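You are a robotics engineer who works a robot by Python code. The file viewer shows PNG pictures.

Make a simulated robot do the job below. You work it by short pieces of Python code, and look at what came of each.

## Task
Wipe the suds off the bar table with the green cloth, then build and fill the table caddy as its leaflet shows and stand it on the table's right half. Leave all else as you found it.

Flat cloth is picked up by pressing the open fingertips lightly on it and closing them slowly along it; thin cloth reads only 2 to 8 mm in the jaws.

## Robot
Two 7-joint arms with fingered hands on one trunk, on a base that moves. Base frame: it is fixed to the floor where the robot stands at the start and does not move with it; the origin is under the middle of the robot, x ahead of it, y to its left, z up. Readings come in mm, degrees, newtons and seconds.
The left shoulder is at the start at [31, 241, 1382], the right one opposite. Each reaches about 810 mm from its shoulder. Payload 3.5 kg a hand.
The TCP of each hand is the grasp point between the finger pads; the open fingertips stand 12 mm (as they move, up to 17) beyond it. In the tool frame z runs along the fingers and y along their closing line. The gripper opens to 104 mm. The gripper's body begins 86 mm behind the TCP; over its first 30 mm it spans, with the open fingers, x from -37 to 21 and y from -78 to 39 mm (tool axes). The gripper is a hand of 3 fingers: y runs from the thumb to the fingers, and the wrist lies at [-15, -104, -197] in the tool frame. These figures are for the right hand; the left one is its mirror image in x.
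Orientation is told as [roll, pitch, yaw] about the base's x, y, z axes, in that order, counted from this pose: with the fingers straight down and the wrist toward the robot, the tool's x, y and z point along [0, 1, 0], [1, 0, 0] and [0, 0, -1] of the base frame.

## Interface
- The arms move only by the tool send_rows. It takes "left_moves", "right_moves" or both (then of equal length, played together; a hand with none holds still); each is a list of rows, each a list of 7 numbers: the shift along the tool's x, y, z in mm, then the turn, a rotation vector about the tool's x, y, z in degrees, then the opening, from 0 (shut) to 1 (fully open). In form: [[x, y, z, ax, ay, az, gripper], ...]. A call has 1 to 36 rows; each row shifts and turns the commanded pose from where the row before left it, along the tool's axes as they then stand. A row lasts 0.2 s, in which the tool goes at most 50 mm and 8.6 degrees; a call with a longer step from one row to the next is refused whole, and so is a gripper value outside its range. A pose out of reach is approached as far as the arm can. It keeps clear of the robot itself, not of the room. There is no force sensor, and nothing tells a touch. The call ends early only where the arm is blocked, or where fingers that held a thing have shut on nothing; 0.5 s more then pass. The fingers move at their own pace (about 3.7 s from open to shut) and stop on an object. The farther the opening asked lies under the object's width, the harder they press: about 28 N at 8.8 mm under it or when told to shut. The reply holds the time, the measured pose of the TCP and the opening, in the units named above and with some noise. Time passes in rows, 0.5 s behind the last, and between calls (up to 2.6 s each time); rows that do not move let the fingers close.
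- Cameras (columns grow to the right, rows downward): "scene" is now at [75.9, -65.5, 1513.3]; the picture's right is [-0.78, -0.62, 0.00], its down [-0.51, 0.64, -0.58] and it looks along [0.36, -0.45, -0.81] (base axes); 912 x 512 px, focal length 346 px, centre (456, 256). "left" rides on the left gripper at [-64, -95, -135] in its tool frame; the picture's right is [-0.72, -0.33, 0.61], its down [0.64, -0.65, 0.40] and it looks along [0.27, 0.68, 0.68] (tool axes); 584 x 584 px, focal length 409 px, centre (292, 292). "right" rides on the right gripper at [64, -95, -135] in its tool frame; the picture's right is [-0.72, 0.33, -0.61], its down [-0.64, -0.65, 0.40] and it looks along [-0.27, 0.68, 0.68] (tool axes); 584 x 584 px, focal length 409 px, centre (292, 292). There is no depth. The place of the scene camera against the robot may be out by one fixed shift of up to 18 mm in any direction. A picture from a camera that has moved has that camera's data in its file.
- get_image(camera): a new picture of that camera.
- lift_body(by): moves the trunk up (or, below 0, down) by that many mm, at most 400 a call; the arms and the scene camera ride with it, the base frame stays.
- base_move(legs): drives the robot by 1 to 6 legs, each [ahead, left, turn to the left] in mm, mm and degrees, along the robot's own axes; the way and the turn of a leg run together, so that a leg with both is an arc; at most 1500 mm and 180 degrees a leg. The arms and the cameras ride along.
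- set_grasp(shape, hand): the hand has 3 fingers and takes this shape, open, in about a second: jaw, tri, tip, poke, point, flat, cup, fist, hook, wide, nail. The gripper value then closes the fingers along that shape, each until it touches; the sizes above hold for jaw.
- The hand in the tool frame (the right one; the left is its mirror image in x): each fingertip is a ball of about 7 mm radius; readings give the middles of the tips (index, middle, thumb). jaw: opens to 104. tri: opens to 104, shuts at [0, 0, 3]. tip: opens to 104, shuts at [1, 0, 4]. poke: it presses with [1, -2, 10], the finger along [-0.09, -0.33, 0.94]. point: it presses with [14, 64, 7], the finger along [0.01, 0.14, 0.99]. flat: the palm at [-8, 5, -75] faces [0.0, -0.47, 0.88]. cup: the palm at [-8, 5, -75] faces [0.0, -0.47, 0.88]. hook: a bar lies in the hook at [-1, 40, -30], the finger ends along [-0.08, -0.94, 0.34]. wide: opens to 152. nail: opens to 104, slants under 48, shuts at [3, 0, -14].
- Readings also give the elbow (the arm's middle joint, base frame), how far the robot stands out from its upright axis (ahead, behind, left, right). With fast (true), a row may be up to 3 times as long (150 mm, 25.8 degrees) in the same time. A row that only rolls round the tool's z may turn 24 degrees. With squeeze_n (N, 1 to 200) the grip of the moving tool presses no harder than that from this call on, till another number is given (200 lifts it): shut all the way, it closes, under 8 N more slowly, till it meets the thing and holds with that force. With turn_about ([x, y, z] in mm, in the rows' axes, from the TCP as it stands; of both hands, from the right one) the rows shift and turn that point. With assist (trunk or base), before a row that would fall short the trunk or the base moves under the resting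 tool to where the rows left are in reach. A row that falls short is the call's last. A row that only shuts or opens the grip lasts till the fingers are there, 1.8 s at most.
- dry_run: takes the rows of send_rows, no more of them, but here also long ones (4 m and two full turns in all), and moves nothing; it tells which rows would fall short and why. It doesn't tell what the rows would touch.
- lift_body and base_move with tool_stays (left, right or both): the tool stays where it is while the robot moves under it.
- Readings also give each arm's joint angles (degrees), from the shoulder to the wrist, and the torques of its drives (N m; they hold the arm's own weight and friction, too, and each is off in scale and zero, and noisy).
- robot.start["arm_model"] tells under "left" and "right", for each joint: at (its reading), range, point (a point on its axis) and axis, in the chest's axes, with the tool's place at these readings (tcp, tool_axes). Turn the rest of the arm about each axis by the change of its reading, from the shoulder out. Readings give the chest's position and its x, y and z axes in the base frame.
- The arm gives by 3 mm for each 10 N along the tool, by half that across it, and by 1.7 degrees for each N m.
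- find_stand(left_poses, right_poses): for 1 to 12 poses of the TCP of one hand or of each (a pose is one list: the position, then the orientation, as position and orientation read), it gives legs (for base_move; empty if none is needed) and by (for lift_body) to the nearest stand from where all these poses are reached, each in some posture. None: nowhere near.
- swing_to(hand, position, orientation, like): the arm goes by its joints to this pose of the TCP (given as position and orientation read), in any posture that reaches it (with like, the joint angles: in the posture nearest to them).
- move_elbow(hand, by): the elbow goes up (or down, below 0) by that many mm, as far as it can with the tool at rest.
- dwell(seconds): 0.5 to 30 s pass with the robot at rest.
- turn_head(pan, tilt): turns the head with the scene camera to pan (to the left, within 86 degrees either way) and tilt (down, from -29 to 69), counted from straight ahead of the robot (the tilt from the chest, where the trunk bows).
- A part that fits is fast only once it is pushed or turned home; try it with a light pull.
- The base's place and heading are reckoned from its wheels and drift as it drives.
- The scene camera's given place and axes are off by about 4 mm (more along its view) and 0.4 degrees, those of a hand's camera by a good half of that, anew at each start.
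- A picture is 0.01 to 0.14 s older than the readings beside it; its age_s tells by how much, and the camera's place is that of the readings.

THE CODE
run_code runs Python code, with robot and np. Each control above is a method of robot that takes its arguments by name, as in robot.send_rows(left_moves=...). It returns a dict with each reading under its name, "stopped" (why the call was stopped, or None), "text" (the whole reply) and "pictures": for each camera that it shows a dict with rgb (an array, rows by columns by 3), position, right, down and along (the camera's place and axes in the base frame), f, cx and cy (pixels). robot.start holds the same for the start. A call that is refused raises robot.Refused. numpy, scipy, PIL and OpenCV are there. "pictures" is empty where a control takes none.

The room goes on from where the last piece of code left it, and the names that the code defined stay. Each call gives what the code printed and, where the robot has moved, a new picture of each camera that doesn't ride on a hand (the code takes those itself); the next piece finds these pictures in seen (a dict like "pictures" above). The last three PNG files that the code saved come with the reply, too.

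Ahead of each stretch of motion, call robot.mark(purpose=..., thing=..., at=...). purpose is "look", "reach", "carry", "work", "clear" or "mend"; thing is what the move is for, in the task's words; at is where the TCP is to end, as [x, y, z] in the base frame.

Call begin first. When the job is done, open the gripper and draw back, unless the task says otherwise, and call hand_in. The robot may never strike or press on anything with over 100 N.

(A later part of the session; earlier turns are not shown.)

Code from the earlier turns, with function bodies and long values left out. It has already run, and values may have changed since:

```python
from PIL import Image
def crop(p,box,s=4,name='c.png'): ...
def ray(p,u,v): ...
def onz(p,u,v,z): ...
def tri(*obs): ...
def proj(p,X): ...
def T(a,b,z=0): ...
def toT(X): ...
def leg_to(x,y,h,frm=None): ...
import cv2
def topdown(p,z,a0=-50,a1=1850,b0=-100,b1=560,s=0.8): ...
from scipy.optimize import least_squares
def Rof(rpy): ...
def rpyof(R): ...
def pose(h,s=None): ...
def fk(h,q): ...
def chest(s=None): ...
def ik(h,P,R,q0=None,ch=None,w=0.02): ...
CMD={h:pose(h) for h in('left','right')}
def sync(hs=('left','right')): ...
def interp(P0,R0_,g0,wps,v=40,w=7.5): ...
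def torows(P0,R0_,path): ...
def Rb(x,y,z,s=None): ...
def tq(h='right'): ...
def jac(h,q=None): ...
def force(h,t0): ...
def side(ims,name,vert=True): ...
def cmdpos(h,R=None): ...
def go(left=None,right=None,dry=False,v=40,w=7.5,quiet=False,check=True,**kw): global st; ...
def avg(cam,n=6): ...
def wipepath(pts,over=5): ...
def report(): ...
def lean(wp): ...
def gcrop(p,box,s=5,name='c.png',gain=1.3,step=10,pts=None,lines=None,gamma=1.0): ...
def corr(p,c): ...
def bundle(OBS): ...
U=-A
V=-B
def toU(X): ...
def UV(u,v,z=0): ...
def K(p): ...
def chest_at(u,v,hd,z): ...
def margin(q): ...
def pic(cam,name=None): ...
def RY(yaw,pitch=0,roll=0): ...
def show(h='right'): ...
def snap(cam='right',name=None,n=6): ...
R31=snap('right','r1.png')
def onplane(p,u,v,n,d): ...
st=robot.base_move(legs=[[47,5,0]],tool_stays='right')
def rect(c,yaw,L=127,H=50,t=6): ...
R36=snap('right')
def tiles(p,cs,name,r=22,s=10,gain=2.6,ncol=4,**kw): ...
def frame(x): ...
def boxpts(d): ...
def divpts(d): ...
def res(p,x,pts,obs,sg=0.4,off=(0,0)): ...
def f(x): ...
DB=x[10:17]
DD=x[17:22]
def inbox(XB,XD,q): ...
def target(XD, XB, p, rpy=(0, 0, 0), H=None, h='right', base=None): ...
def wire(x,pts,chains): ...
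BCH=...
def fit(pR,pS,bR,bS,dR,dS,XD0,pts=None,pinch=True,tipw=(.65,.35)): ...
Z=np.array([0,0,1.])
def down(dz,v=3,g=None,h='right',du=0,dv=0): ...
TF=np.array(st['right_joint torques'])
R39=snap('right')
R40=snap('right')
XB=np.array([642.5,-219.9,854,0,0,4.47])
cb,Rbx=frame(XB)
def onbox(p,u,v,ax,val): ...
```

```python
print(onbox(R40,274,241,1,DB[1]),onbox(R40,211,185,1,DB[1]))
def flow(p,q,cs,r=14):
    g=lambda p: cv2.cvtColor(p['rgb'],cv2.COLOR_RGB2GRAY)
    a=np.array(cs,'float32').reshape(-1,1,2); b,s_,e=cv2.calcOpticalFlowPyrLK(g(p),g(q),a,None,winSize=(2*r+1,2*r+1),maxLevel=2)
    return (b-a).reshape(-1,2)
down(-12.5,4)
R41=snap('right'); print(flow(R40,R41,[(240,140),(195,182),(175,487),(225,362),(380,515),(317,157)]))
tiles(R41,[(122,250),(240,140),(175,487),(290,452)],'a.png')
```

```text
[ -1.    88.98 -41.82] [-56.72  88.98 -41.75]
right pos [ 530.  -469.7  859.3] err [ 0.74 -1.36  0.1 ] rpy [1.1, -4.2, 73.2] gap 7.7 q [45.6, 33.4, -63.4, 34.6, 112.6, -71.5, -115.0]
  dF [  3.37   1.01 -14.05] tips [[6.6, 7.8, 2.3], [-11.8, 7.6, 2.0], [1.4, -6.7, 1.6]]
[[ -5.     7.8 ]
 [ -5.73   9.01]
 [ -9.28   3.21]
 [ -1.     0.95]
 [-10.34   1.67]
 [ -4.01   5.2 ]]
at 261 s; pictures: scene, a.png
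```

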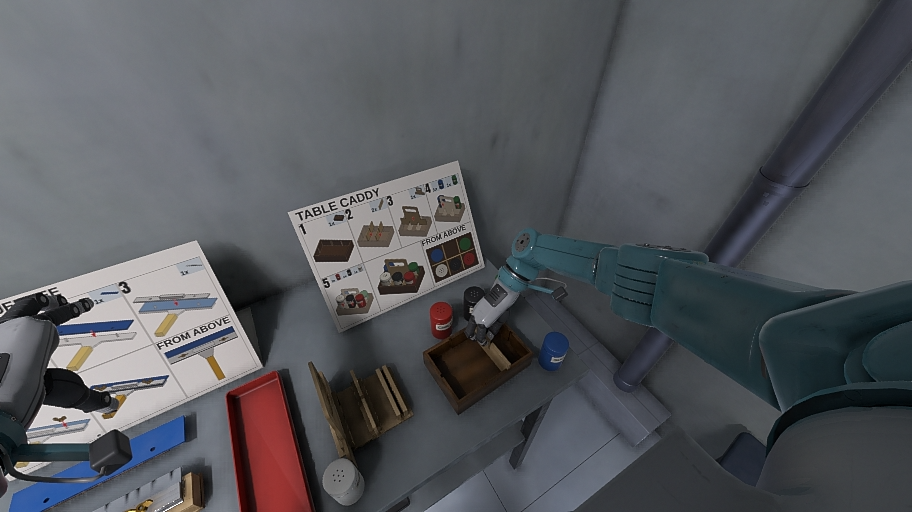

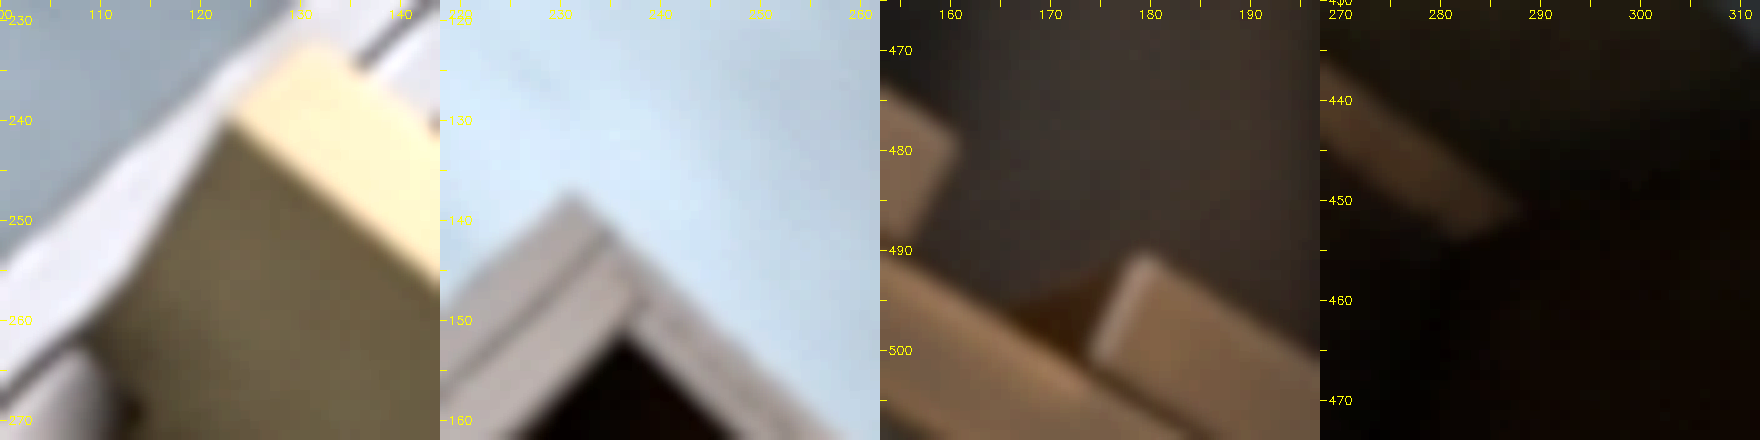

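```python
down(-10,5)
down(14,5); print('F',toU(force('right',TF)))
for i in range(4):
    if not down(6 if i<2 else 4,2): break
    F=force('right',TF); print('F',toU(F))
    if F[2]>30: break
R42=snap('right'); print(flow(R40,R42,[(240,140),(195,182),(175,487),(225,362),(380,515),(317,157)]))
side([np.concatenate([gcrop(p,(x-22,y-22,x+22,y+22),10,None,gain=2.6,step=5,gamma=.7) for x,y in [(122,250),(95,305),(250,345),(290,452)]],1) for p in (R40,R42)],'a.png')
```

```text
right pos [ 530.1 -471.   868.8] err [ 0.84 -2.66 -0.4 ] rpy [1.1, -4.2, 73.2] gap 7.6 q [45.2, 35.9, -63.3, 39.6, 112.3, -71.1, -112.3]
  dF [0.1  0.4  0.08] tips [[6.6, 7.8, 2.3], [-11.8, 7.6, 2.0], [1.4, -6.7, 1.6]]
right pos [ 527.7 -469.1  856.5] err [-1.56 -0.76  1.3 ] rpy [1.1, -4.3, 73.2] gap 7.6 q [45.5, 32.6, -62.8, 32.8, 112.3, -71.9, -116.1]
  dF [-0.1  -0.76  1.48] tips [[6.6, 7.8, 2.3], [-11.8, 7.6, 2.0], [1.4, -6.7, 1.6]]
F [ 0.73 -0.65  1.81]
right pos [ 529.7 -469.8  852.8] err [ 0.44 -1.46  3.6 ] rpy [1.0, -4.5, 73.3] gap 7.7 q [46.1, 30.6, -62.5, 28.6, 112.4, -72.7, -118.4]
  dF [-2.11 -0.14  8.65] tips [[6.6, 7.8, 2.3], [-11.8, 7.6, 2.0], [1.4, -6.7, 1.6]]
F [-1.37 -0.78 10.4 ]
right pos [ 527.7 -471.1  849.4] err [-1.56 -2.76  6.2 ] rpy [1.1, -4.6, 73.3] gap 8.4 q [47.0, 28.1, -62.1, 23.0, 112.4, -74.0, -121.4]
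  dF [-1.65 -1.74  7.24] tips [[5.0, 7.6, 1.9], [-9.3, 9.5, 2.0], [1.5, -6.9, 0.9]]
F [-2.81 -2.35 17.49]
right pos [ 528.  -470.4  841.9] err [-1.26 -2.06  2.7 ] rpy [1.0, -4.4, 73.2] gap 8.3 q [48.0, 25.0, -61.9, 16.3, 112.4, -74.8, -125.0]
  dF [  4.07   0.27 -10.87] tips [[5.3, 9.0, 1.5], [-9.3, 9.5, 2.0], [0.2, -5.5, -0.1]]
F [ 1.63 -1.74  6.53]
STOPPED 0 None ['right hand out of reach, approached as far as the arm can: row 2 (row 2: the arm is stretched; short by 3.0 mm and 0.0 degrees)']
  dF [0.23 0.09 2.17] tips [[4.7, 8.2, 1.8], [-9.3, 9.5, 2.0], [0.2, -5.5, -0.1]]
[[ 10.99 -13.19]
 [ 11.58 -15.17]
 [ 16.72  -7.81]
 [ 13.5  -11.46]
 [ 23.62  -4.87]
 [ 10.18  -8.38]]
at 266 s; pictures: scene, a.png
```

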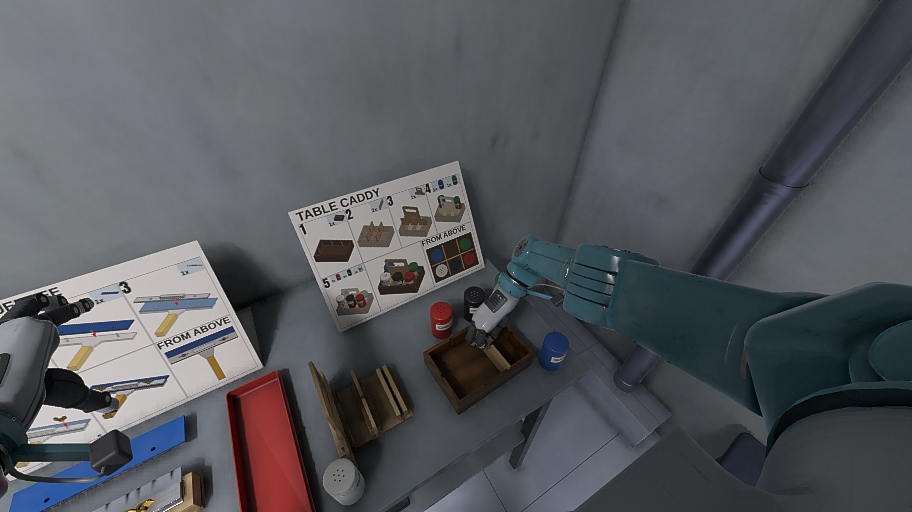

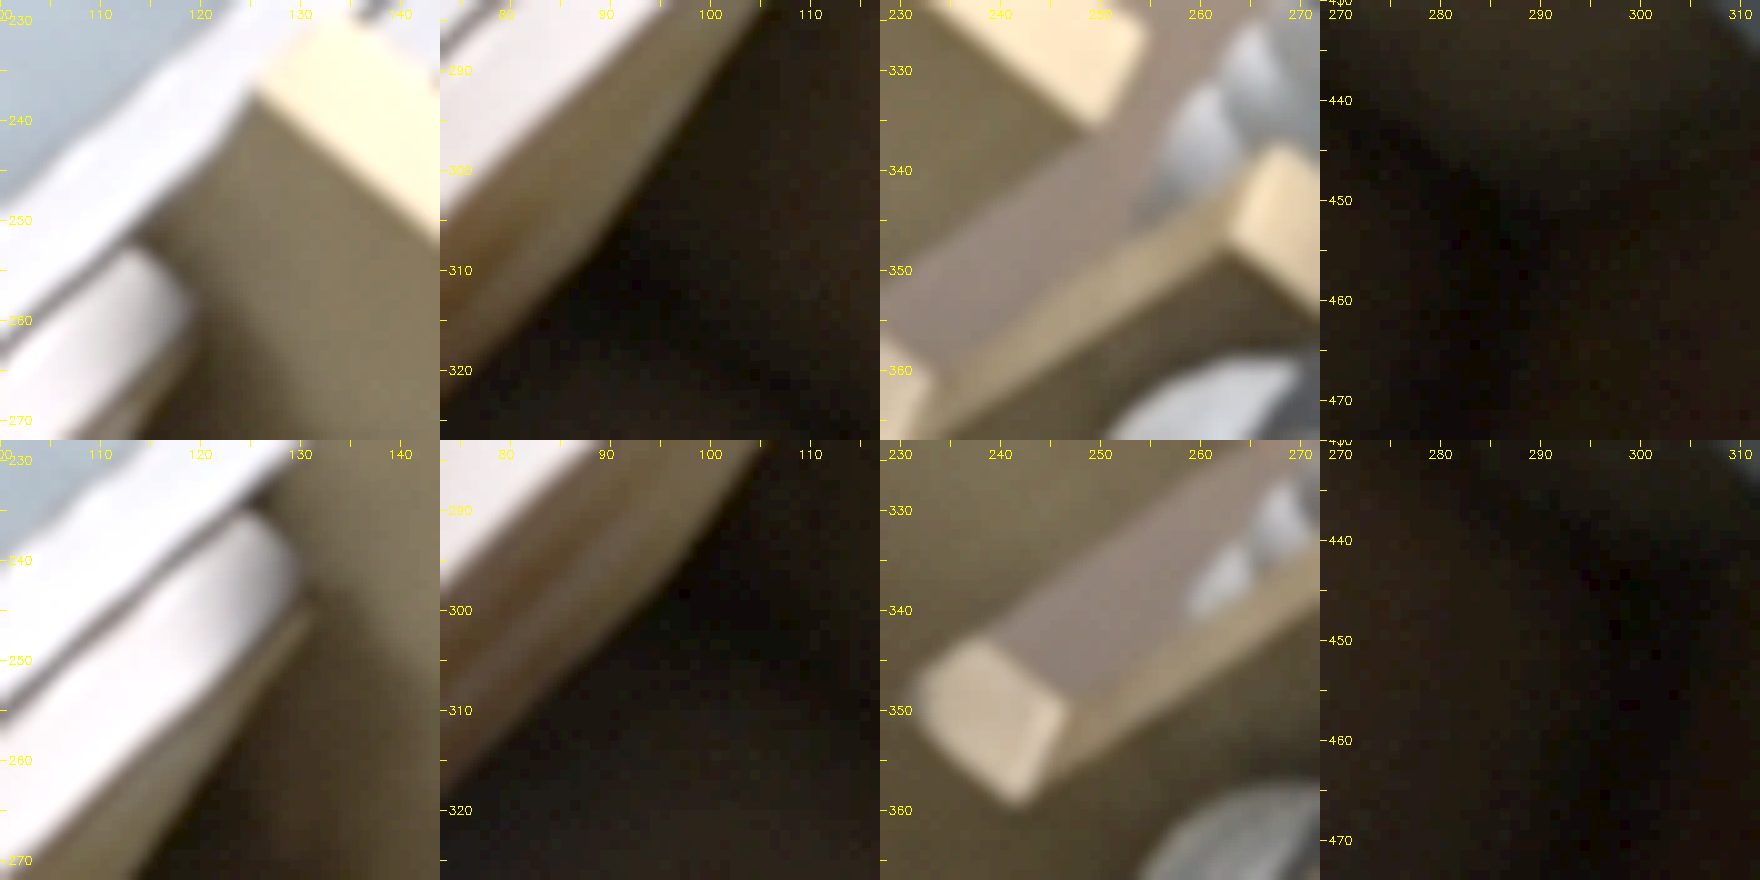

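```python
show(); print(toU(force('right',TF)))
CMD['right']=(CMD['right'][0],Rof([1.1,-4.3,73.3]))
down(-9,3)
R43=snap('right'); print(flow(R42,R43,[(251,127),(206,167),(192,479),(238,351),(403,510),(327,149)])); print(toU(force('right',TF)))
side([np.concatenate([gcrop(p,(x-22,y-22,x+22,y+22),10,None,gain=2.6,step=5,gamma=.7) for x,y in [(130,235),(95,305),(250,345),(290,452)]],1) for p in (R42,R43)],'a.png')
```

```text
right uv [ 659.64 -253.07  841.5 ] cmd [ 659.32 -251.77  838.27] rpy [ 1.  -4.5 94.1] elbow [ 484.19 -283.56 1199.5 ]
[ 1.9  -1.66  8.58]
right pos [ 526.9 -468.1  847.9] err [-0.86  0.47  0.63] rpy [1.1, -4.2, 73.3] gap 8.1 q [44.9, 29.5, -58.1, 27.6, 108.3, -73.3, -118.7]
  dF [-0.36  1.86 -8.91] tips [[5.1, 8.9, 3.2], [-9.6, 9.6, 2.8], [0.2, -5.5, -0.1]]
[[-4.36  6.51]
 [-4.91  7.19]
 [-9.78  0.95]
 [-1.16  0.49]
 [-9.19  6.07]
 [-2.88  5.6 ]]
[ 1.15 -0.14  0.47]
at 267 s; pictures: scene, a.png
```

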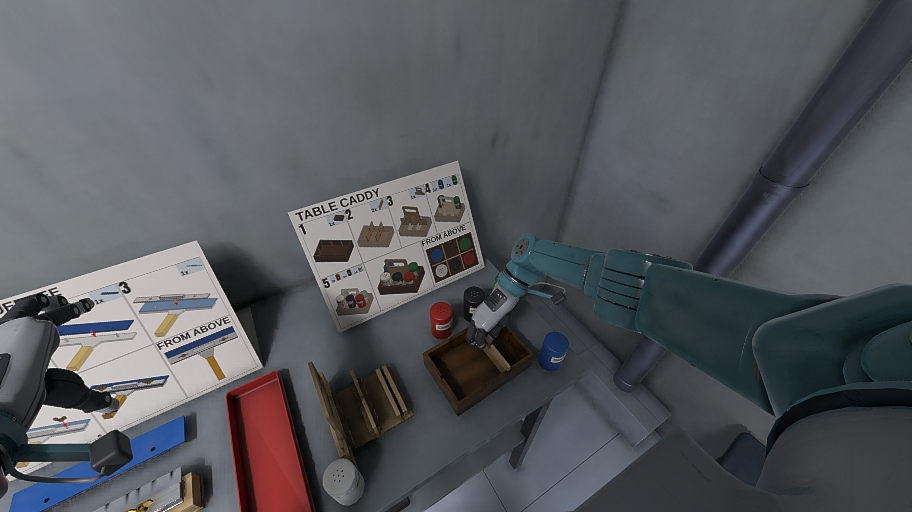

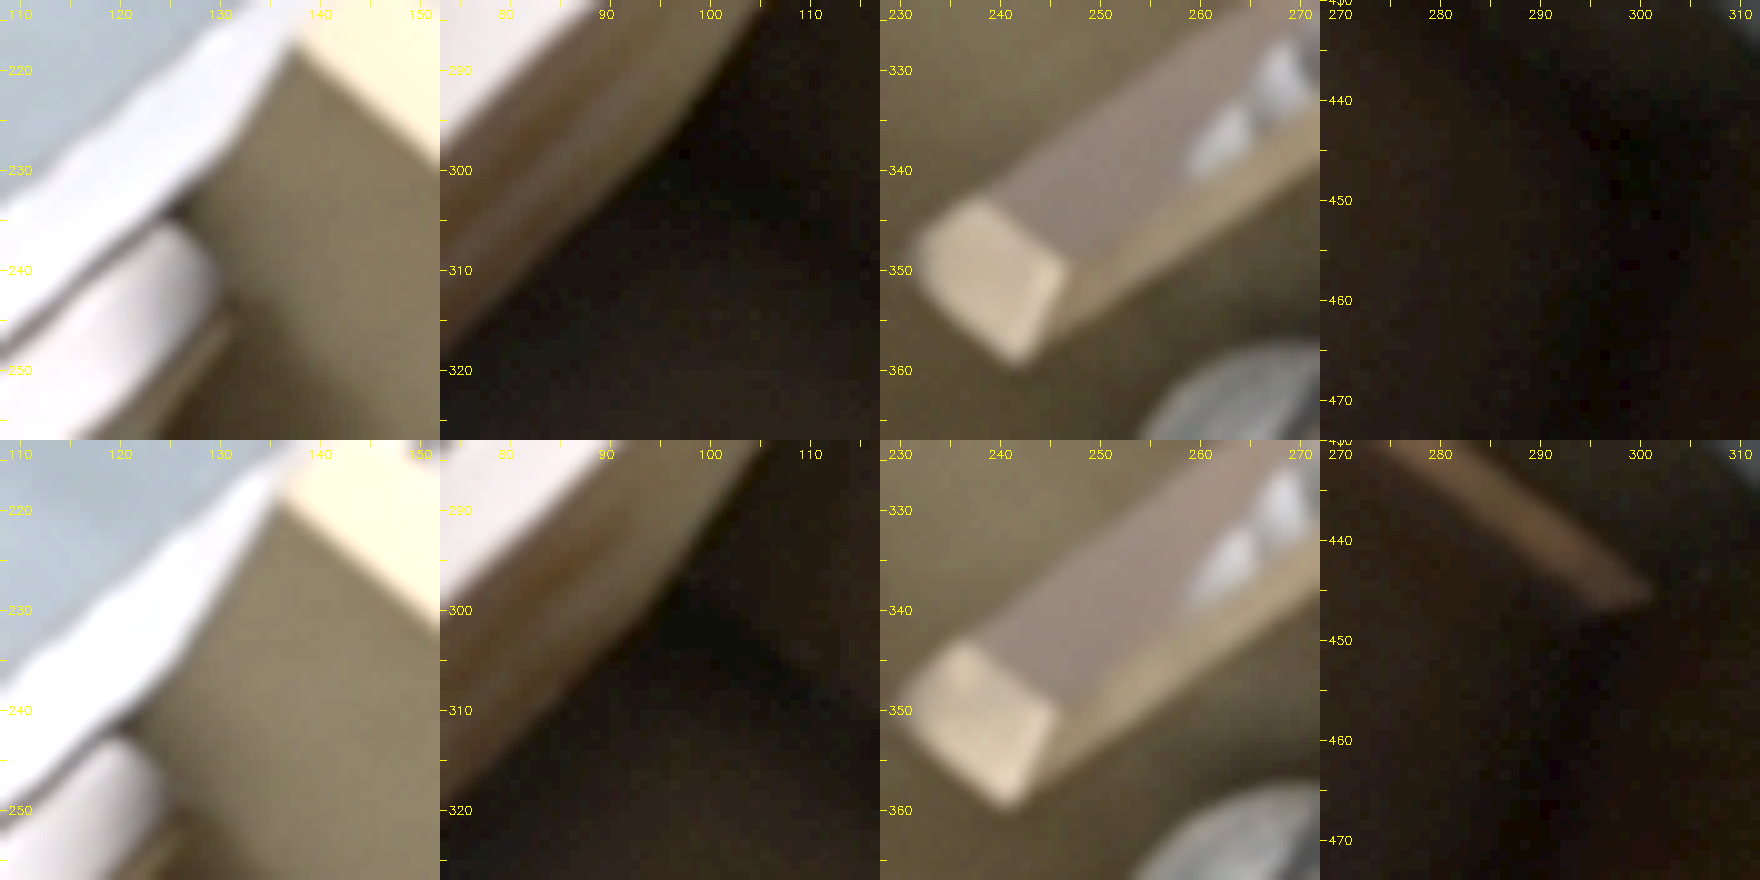

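```python
down(7.5,3)
robot.mark(purpose='clear',thing='first caddy divider',at=UV(660,-251,895).tolist())
P=CMD['right'][0]
go(right=[(None,None,0.2),(P+30*Z,None,0.2,15),(P+55*Z+10*V,None,0.2,25)]); show()
R44=snap('right')
robot.mark(purpose='reach',thing='second caddy divider',at=UV(690,25,854).tolist())
go(right=[(UV(688,-10,900),RY(91.2,-4.3),0.2,40),(UV(690,23,886),None,0.18,15)]); show()
R45=snap('right'); S45=snap('scene')
gcrop(K(R44),(0,100,440,584),2.5,'a.png',gain=2.4,lines=wire(XB,boxpts(DB),BCH)); gcrop(K(R45),(40,0,500,500),2.5,'b.png',gain=2.2,lines=[rect(UV(671.8,24.8,862),1.15)]);
```

```text
right pos [ 527.9 -468.1  842.4] err [0.14 0.47 2.63] rpy [1.1, -4.4, 73.3] gap 8.1 q [46.2, 26.4, -57.7, 20.4, 108.3, -74.5, -122.7]
  dF [-0.67 -1.29  4.33] tips [[5.1, 8.9, 3.2], [-10.9, 9.1, 2.9], [0.9, -4.7, -0.8]]
right pos [ 531.5 -459.1  895. ] err [0.2  0.11 0.23] rpy [1.1, -4.1, 73.4] gap 20.5 q [42.3, 40.0, -57.2, 52.2, 106.4, -71.3, -103.3]
   right uv [ 659.47 -241.59  895.  ] cmd [ 659.32 -241.77  894.77] rpy [ 1.1 -4.1 94.1] elbow [ 435.57 -362.54 1207.5 ]
right pos [ 651.9 -222.8  885.7] err [-1.69 -0.42 -0.3 ] rpy [0.3, -4.2, 70.5] gap 19.2 q [46.8, 12.3, -65.6, 50.6, 90.7, -54.0, -76.0]
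   right uv [688.57  22.01 885.7 ] cmd [690.  23. 886.] rpy [ 0.3 -4.2 91.2] elbow [ 484.96 -227.89 1178.2 ]
at 273 s; pictures: scene, a.png, b.png
```

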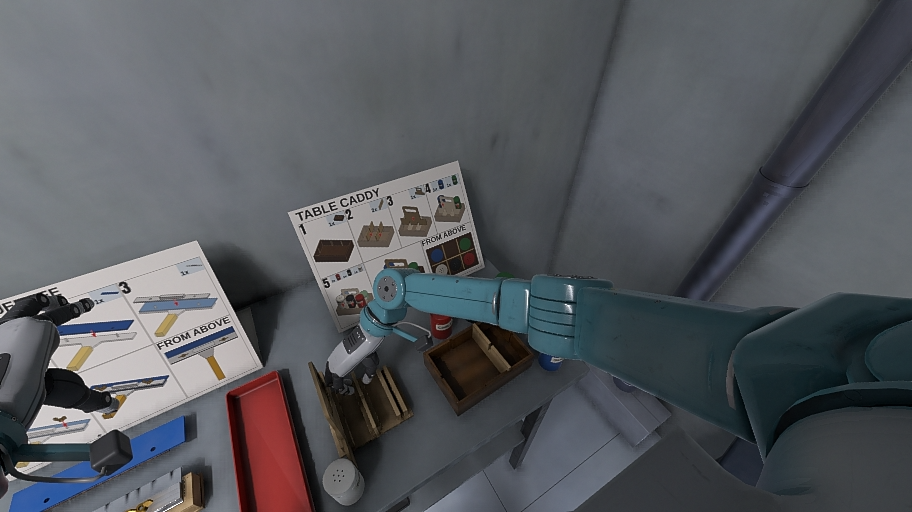

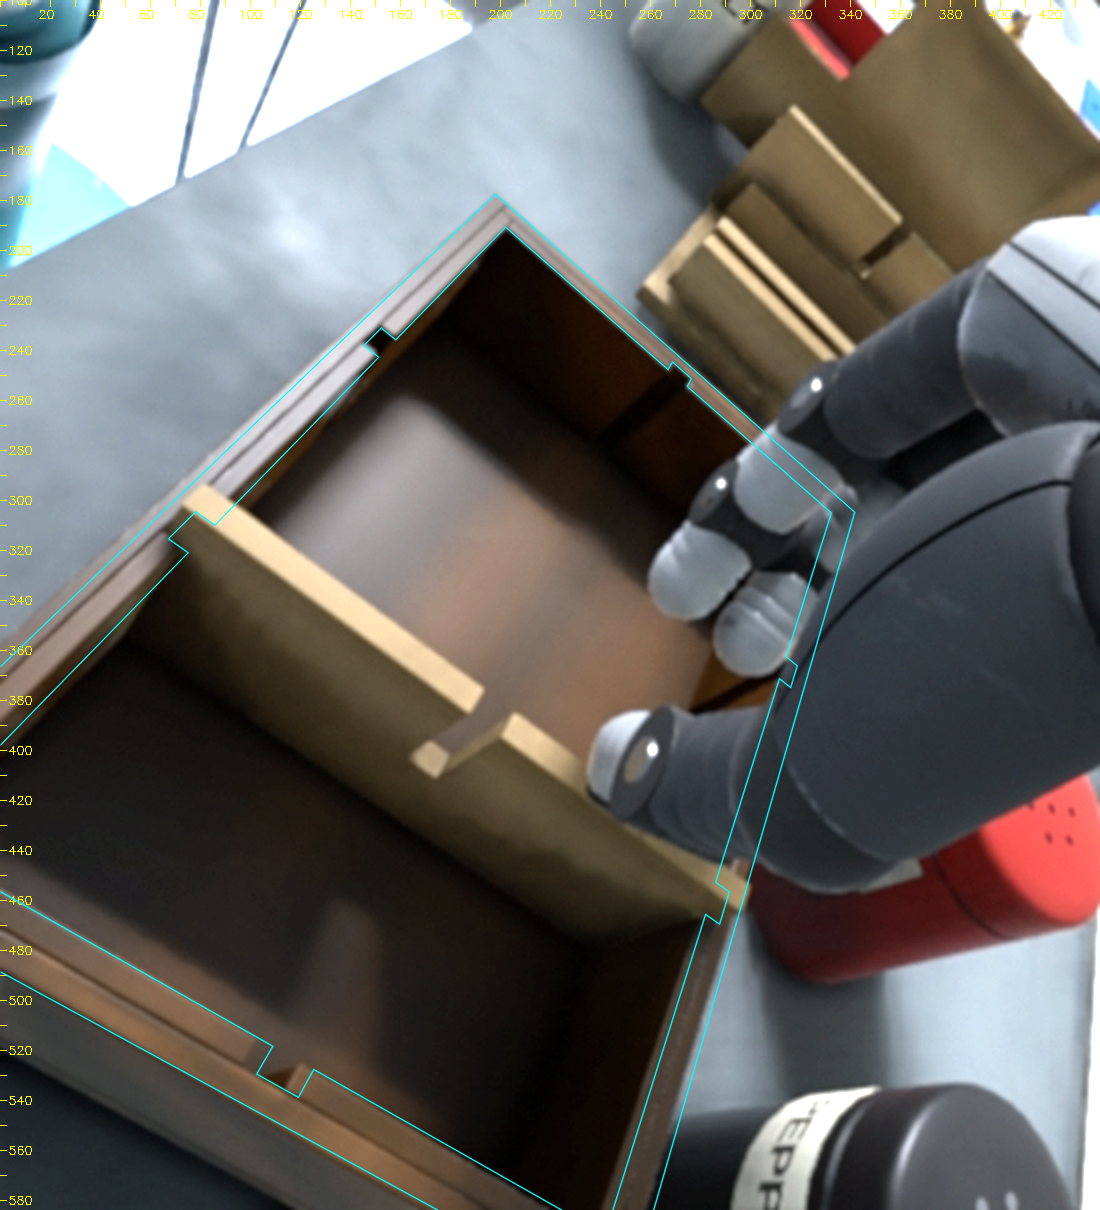

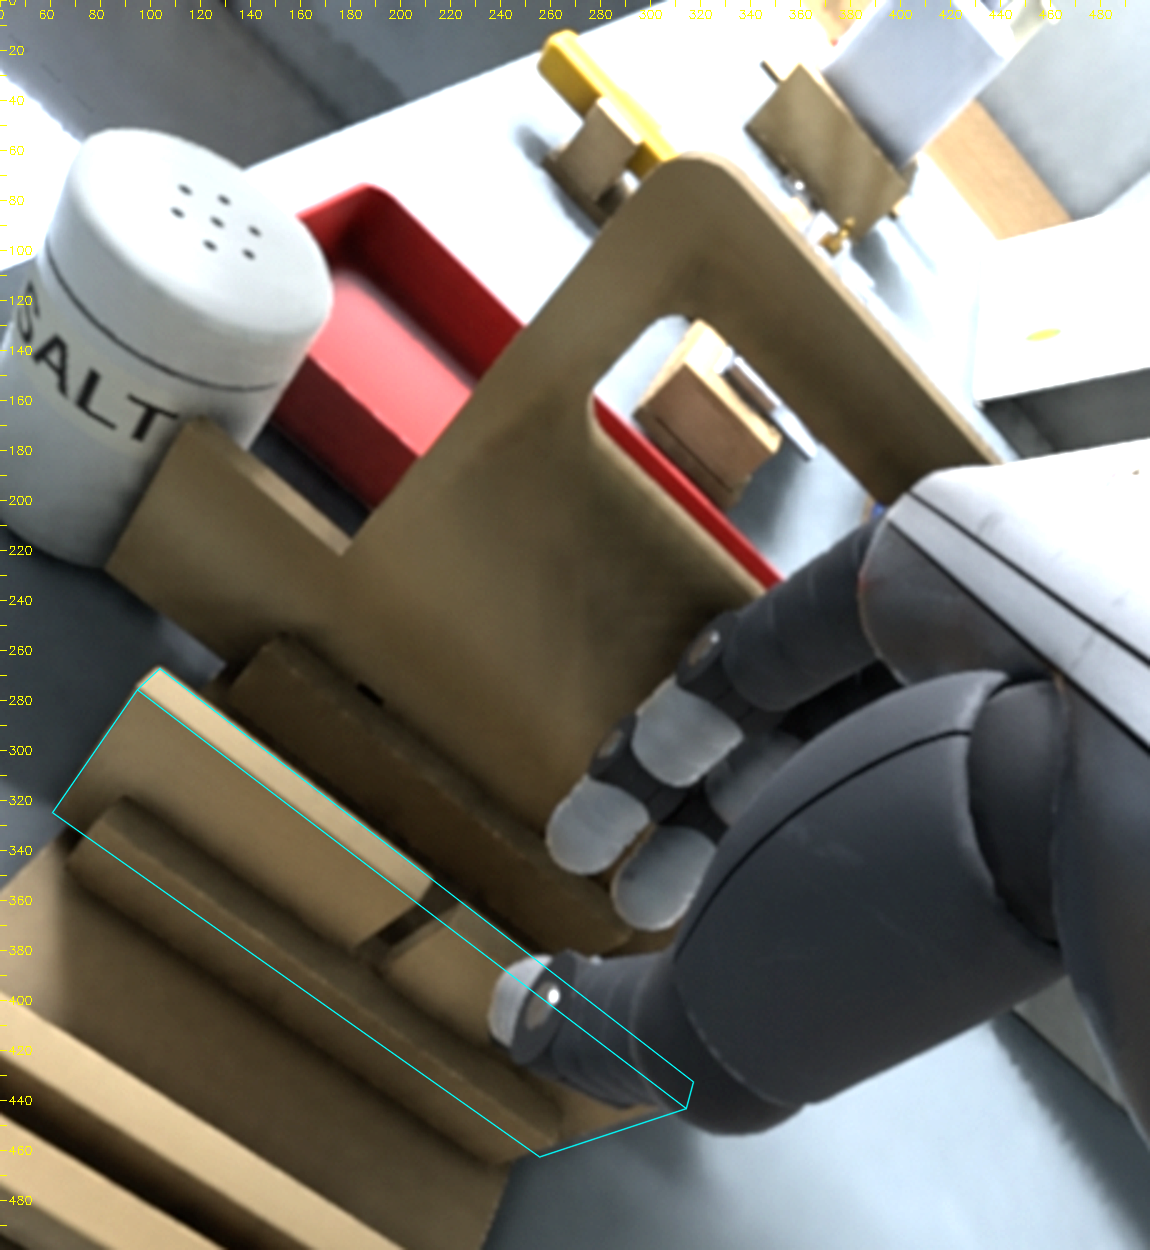

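```python
go(right=[(UV(691.2,24.7,853),None,0.16,15),(None,None,0.1),(None,None,0.0),(None,None,0.0)]); show(); tq()
R46=snap('right')
if 4<st['right_finger_gap']<10:
    robot.mark(purpose='carry',thing='second caddy divider',at=UV(658,-190,855).tolist())
    go(right=[(UV(691.2,24.7,888),None,0,12),(UV(684,-30,915),None,0,30),(UV(658.5,-190,905),RY(93.7,-4.3),0,35)]); show(); tq()
R47=snap('right'); S47=snap('scene')
XB=np.array([641.7,-220,854,0,0,3.8])
def tileat(p,x,pts,keys): c,R=frame(x); return [tuple(np.clip(proj(K(p),c+R@pts[k]).round().astype(int),22,562)) for k in keys]
tiles(R47,[(82,310),(128,242)]+tileat(R47,XB,boxpts(DB),['NLi','Lni'])+[(285,452),(236,358),(258,340)]+tileat(R47,XB,boxpts(DB),['fRir']),'a.png')
gcrop(K(S47),(410,300,550,425),10,'b.png',gain=2.2); Image.fromarray(R47['rgb']).save('r.png')
```

```text
right pos [ 653.3 -221.5  853.3] err [-2.01 -0.28  0.3 ] rpy [0.2, -4.2, 70.4] gap 8.7 q [46.0, 6.1, -63.1, 36.8, 93.0, -53.4, -86.6]
   right uv [689.42  23.72 853.3 ] cmd [691.2  24.7 853. ] rpy [ 0.2 -4.2 91.1] elbow [ 486.4  -195.49 1177.2 ]
  tq [12.32, -0.87, 2.5, 2.74, 0.58, -0.09, 0.01] tips [[5.3, 7.5, 3.6], [-11.8, 8.6, 1.8], [0.0, -6.8, 0.9]]
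right pos [ 546.5 -411.9  905. ] err [-2.33 -1.4   0.  ] rpy [0.0, -4.6, 73.2] gap 7.2 q [41.2, 40.9, -59.2, 64.0, 104.4, -65.3, -93.8]
   right uv [ 656.82 -192.14  905.  ] cmd [ 658.5 -190.   905. ] rpy [ 0.  -4.6 93.9] elbow [ 429.01 -369.51 1202.6 ]
  tq [11.04, 4.23, 4.03, 2.01, 0.56, -0.14, 0.1] tips [[5.8, 8.4, 2.6], [-11.8, 8.6, 1.8], [1.2, -6.6, 0.8]]
at 278 s; pictures: scene, a.png, b.png, r.png
```

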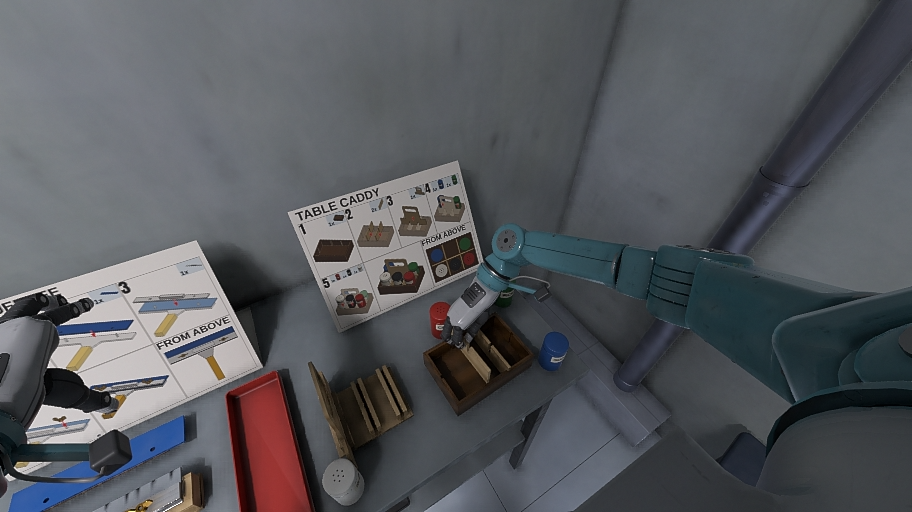

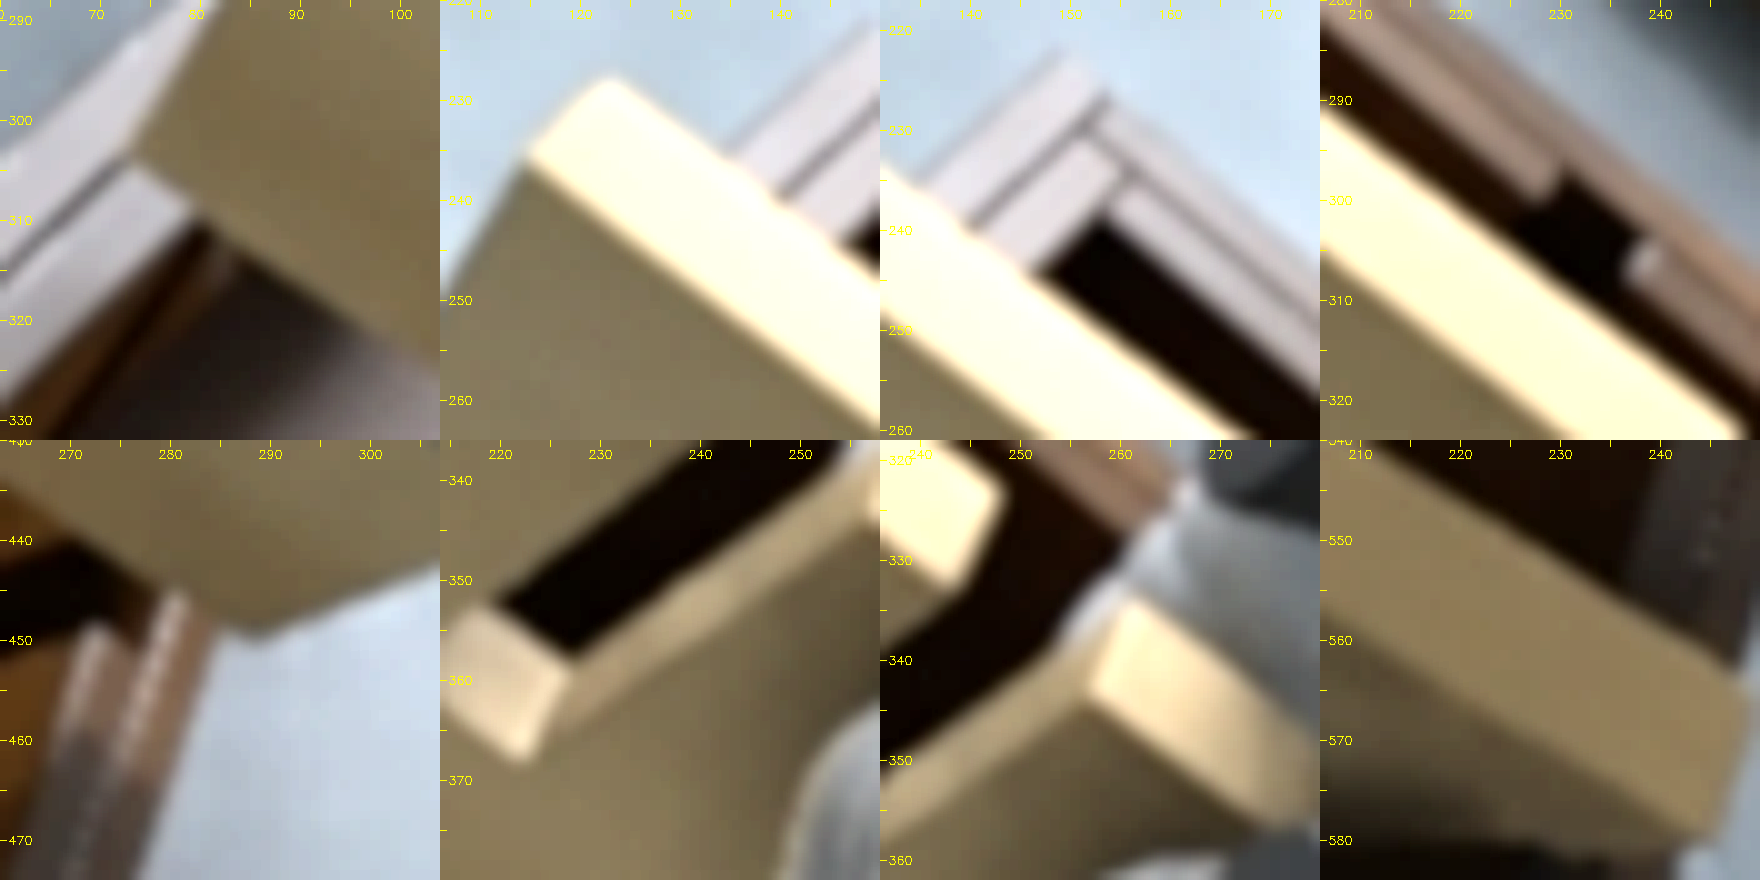

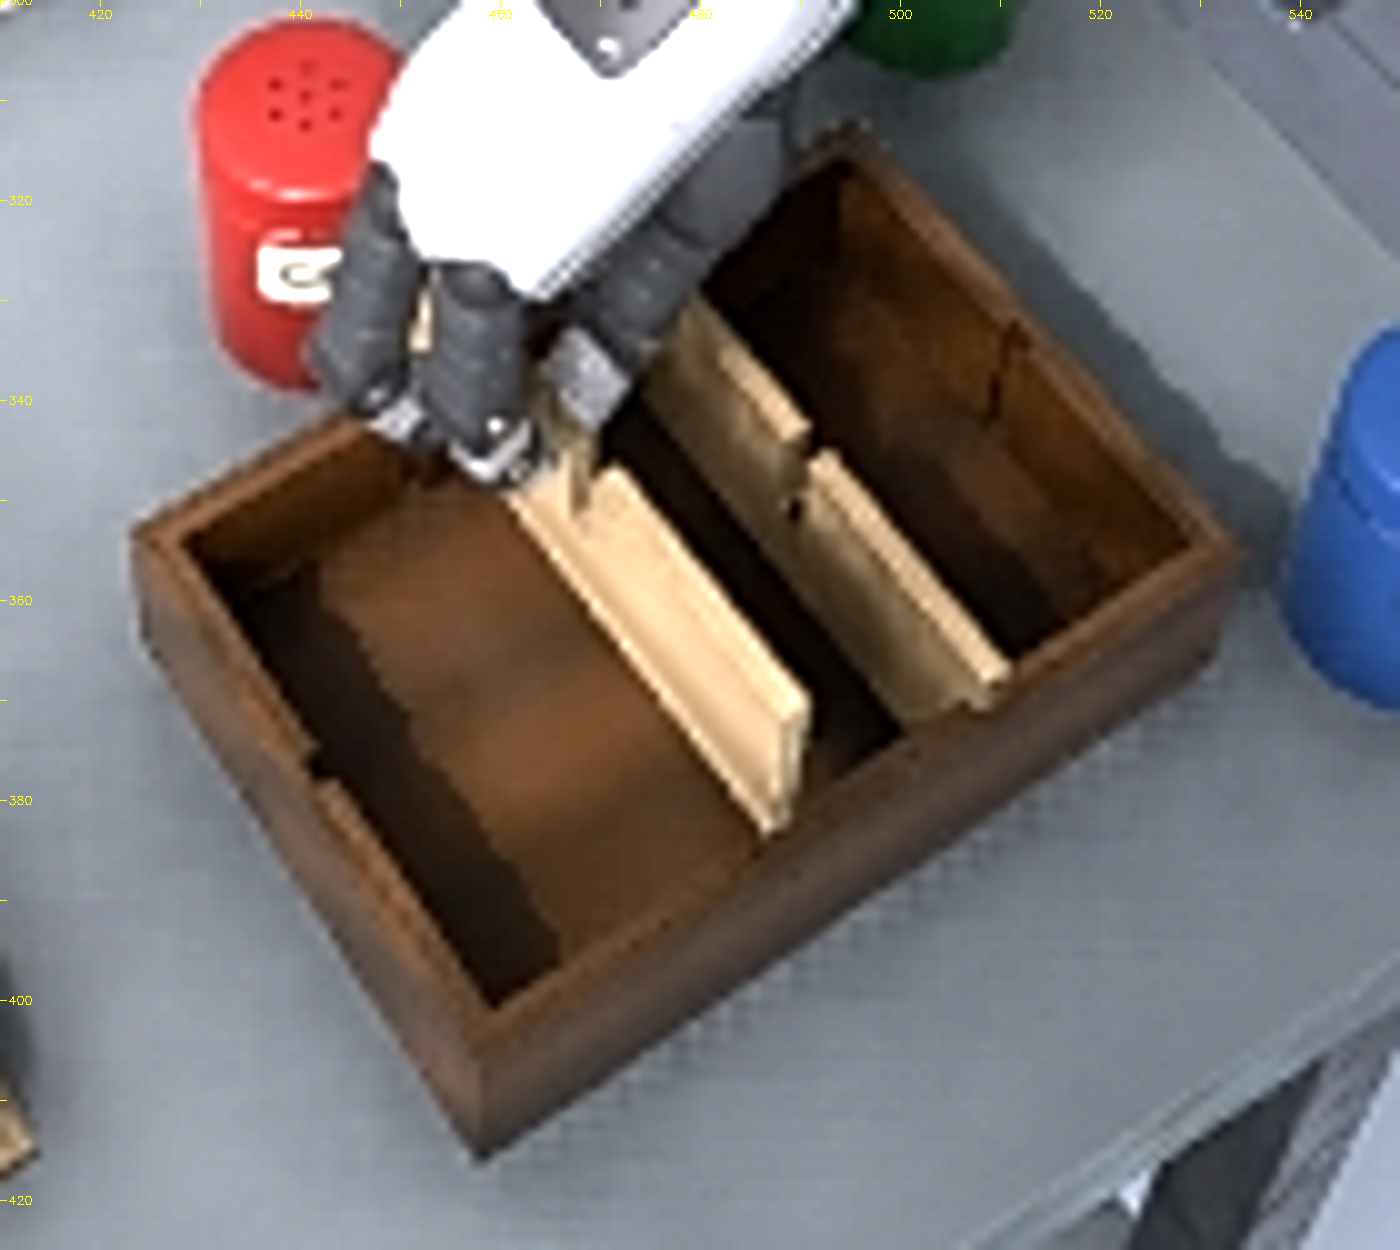

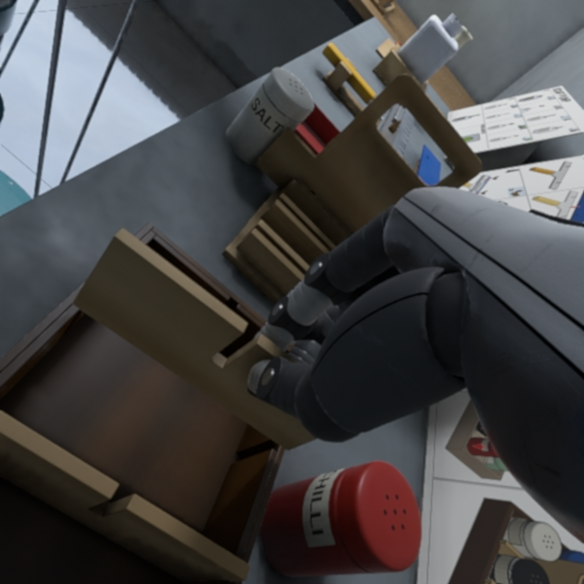

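```python
def fit(pR,pS,bR,bS,dR,dS,XD0,pts=None,pinch=True,tipw=(.65,.35),lines=()):
    kR,kS=K(pR),K(pS); pts=pts or divpts(DD); bp=boxpts(DB)
    Ph,Rh=pose('right'); tp=np.array(st['right_fingertips']); mid=Ph+Rh@((tp[0]*tipw[0]+tp[1]*tipw[1]+tp[2])/2)
    def f(x):
        xb=x[:6]; xd=x[6:12]; off=x[12:14]; c,R=frame(xd); cb,Rb_=frame(xb)
        ln=[((Rb_.T@(onplane(kR,*uv,Rb_[:,2],Rb_[:,2]@cb)-cb))[ax]-val)/0.2 for uv,ax,val in lines]
        return np.r_[res(kR,xb,bp,bR),res(kS,xb,bp,bS,0.4,off),res(kR,xd,pts,dR),res(kS,xd,pts,dS,0.3,off),ln,off/1.0,xb[3:5]/0.2,(xb[2]-853.5)/1.0,(R.T@(mid-c))[1]/(0.8 if pinch else 100)]
    s=least_squares(f,np.r_[XB,XD0,0,0]); x=s.x
    print('rms',np.sqrt(np.mean(s.fun**2)).round(2),'max',np.abs(s.fun).max().round(1),'box',x[:6],'part',x[6:12],'off',x[12:],s.fun[-1:])
    return x[:6],x[6:12]
bR={'NLo':(149.2,221.3),'NLi':(153.3,237.5),'Lni':(228.5,300.8),'Lfi':(235.8,306.8),'fLir':(272.3,447.6)}
ln=[((60,328.5),0,-DB[0]),((80.3,309.7),0,-DB[0]),((60,316.7),0,-DB[0]-DB[2]),((235.3,556),0,DB[0])]
bS={'FLo':(422.7,353),'NLo':(458.3,404.7),'NRo':(534,354.5),'NLb':(458.3,416.5),'NLi':(459.6,401),'NRi':(528.8,354),'FLi':(428.6,355),'FRo':(494.7,311.5),'FRi':(494.4,315.7)}
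dR={'tnl':(123,226.8),'tnr':(113.8,235.6),'bnr':(72.3,303.2),'bfr':(287.8,451.2),'snr':(243.5,333.7),'snl':(248.8,323.2),'sfr':(256.2,343.3),'sfl':(261.3,333),'sbfr':(222.8,368.8),'sbfl':(227.3,358.5)}
dS={'tnl':(488.3,370.8),'tnr':(491,369.3),'bnl':(486.5,383.8),'bnr':(488.7,382.4),'snr':(471.5,346.3)}
XB1,XD=fit(R47,S47,bR,bS,dR,dS,[640,-190,914,0,0,4],lines=ln)
print([inbox(XB1,XD,(sx*DD[0]/2,0,z)) for z in(-DD[1],0) for sx in(-1,1)])
```

```text
rms 1.26 max 4.5 box [ 640.88 -219.6   854.42    0.06    0.14    3.87] part [ 637.27 -193.04  915.19   -0.91   -1.53    5.  ] off [-0.71 -0.14] [0.58]
[array([-63.03,  24.73,   7.56]), array([62.14, 27.19, 11.21]), array([-64.54,  25.57,  58.9 ]), array([60.62, 28.03, 62.56])]
at 278 s; pictures: none, as the robot has not moved
```

```python
P,R=target(XD,XB1,(0,DB[4],2.2))
go(right=[(P,R,0,5)],w=2); show(); tq()
R48=snap('right'); S48=snap('scene')
tiles(R48,[(76,305),(122,236)]+tileat(R48,XB1,boxpts(DB),['NLi'])+[(285,452)],'a.png')
gcrop(K(S48),(450,340,520,400),14,'b.png',gain=2.2);
```

```text
right pos [ 548.9 -409.   896.4] err [-2.55 -1.44 -0.85] rpy [1.8, -5.2, 72.0] gap 7.3 q [41.7, 38.4, -59.2, 59.6, 105.0, -66.4, -94.3]
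   right uv [ 658.04 -188.57  896.4 ] cmd [ 659.92 -186.33  897.25] rpy [ 1.8 -5.2 92.7] elbow [ 438.12 -356.55 1201.3 ]
  tq [10.91, 3.93, 4.14, 1.93, 0.56, -0.07, 0.03] tips [[7.0, 7.5, 2.9], [-11.8, 8.6, 1.8], [1.2, -6.6, 0.8]]
at 278 s; pictures: scene, a.png, b.png
```

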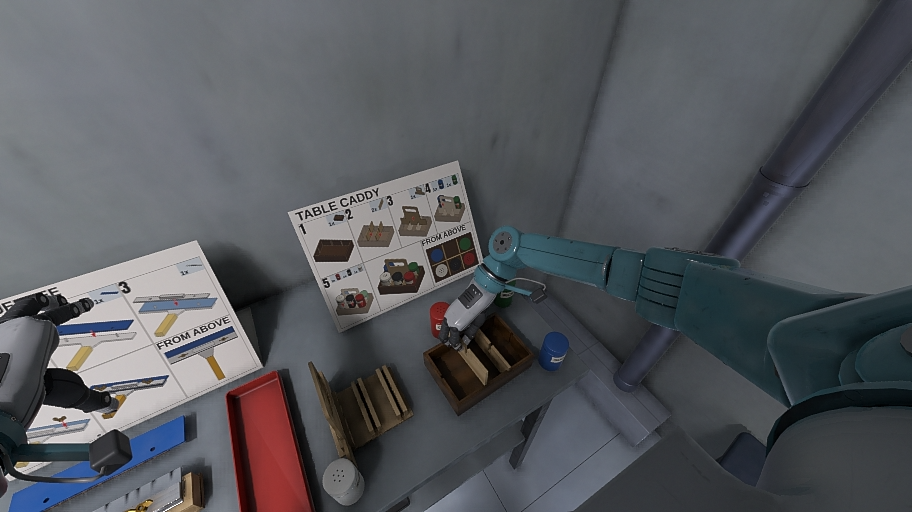

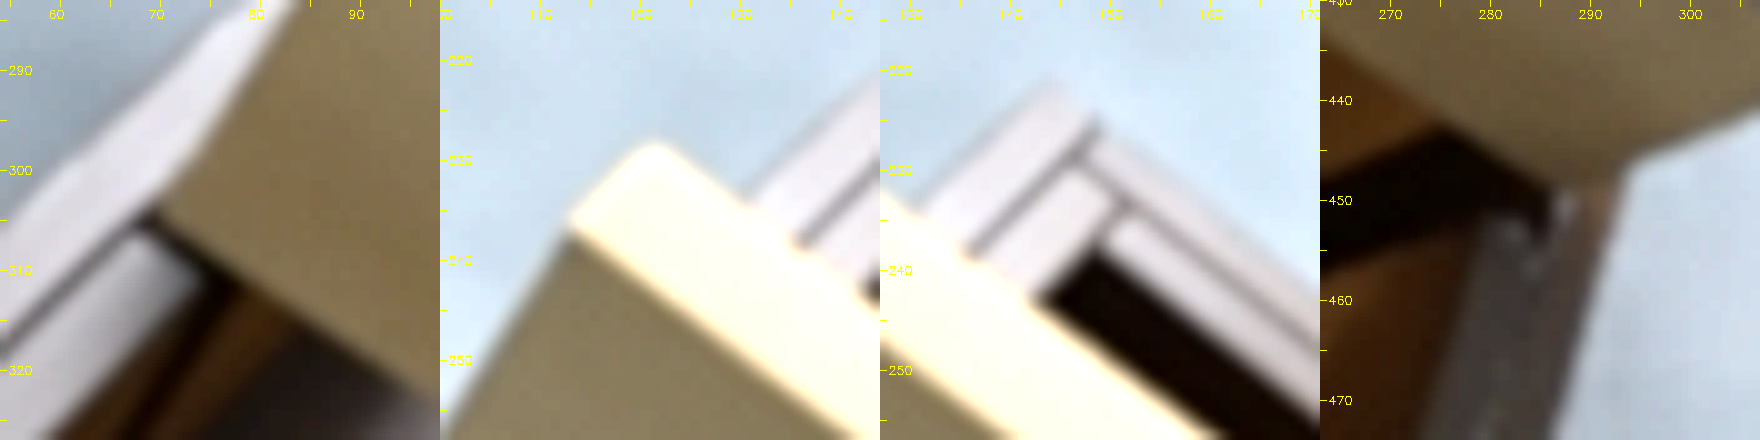

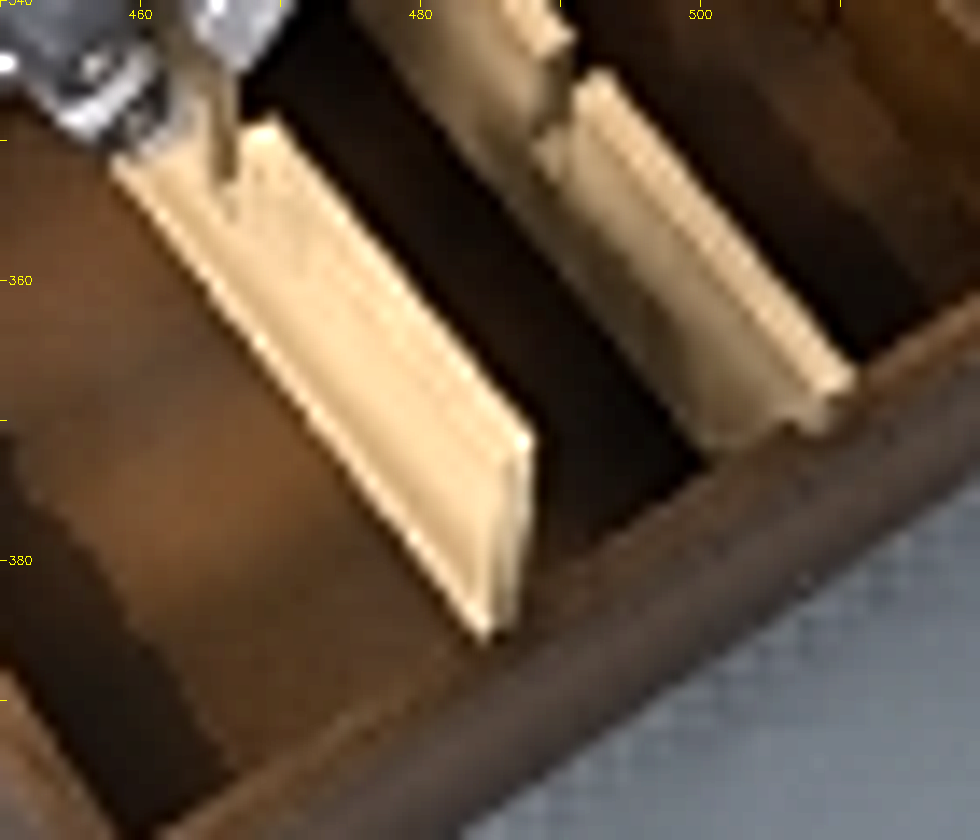

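```python
robot.mark(purpose='work',thing='second caddy divider',at=UV(658,-188,853).tolist())
TF=np.array(st['right_joint torques'])
down(8,2.5,dv=-0.2)
R49=snap('right'); fl=flow(R48,R49,[(222,362),(250,338)],8); print(fl)
tiles(R49,[(80,298),(122,236),(150,230),(290,450)],'a.png')
if force('right',TF)[2]<2 and np.abs(fl).max()<2.5:
    down(31,6); down(8,2.5); print('F',toU(force('right',TF))); show()
R50=snap('right'); gcrop(K(R50),(0,100,440,584),2.5,'b.png',gain=2.6,gamma=0.75);
```

```text
right pos [ 550.2 -408.3  889.9] err [-1.18 -0.55  0.65] rpy [1.7, -5.2, 72.1] gap 7.3 q [41.5, 37.3, -59.1, 57.6, 104.9, -66.2, -95.7]
  dF [-0.2   0.19  2.2 ] tips [[7.0, 7.5, 2.9], [-11.8, 8.6, 1.8], [1.2, -6.6, 0.8]]
[[ 1.47  3.41]
 [-1.42  0.73]]
at 279 s; pictures: scene, a.png, b.png
```

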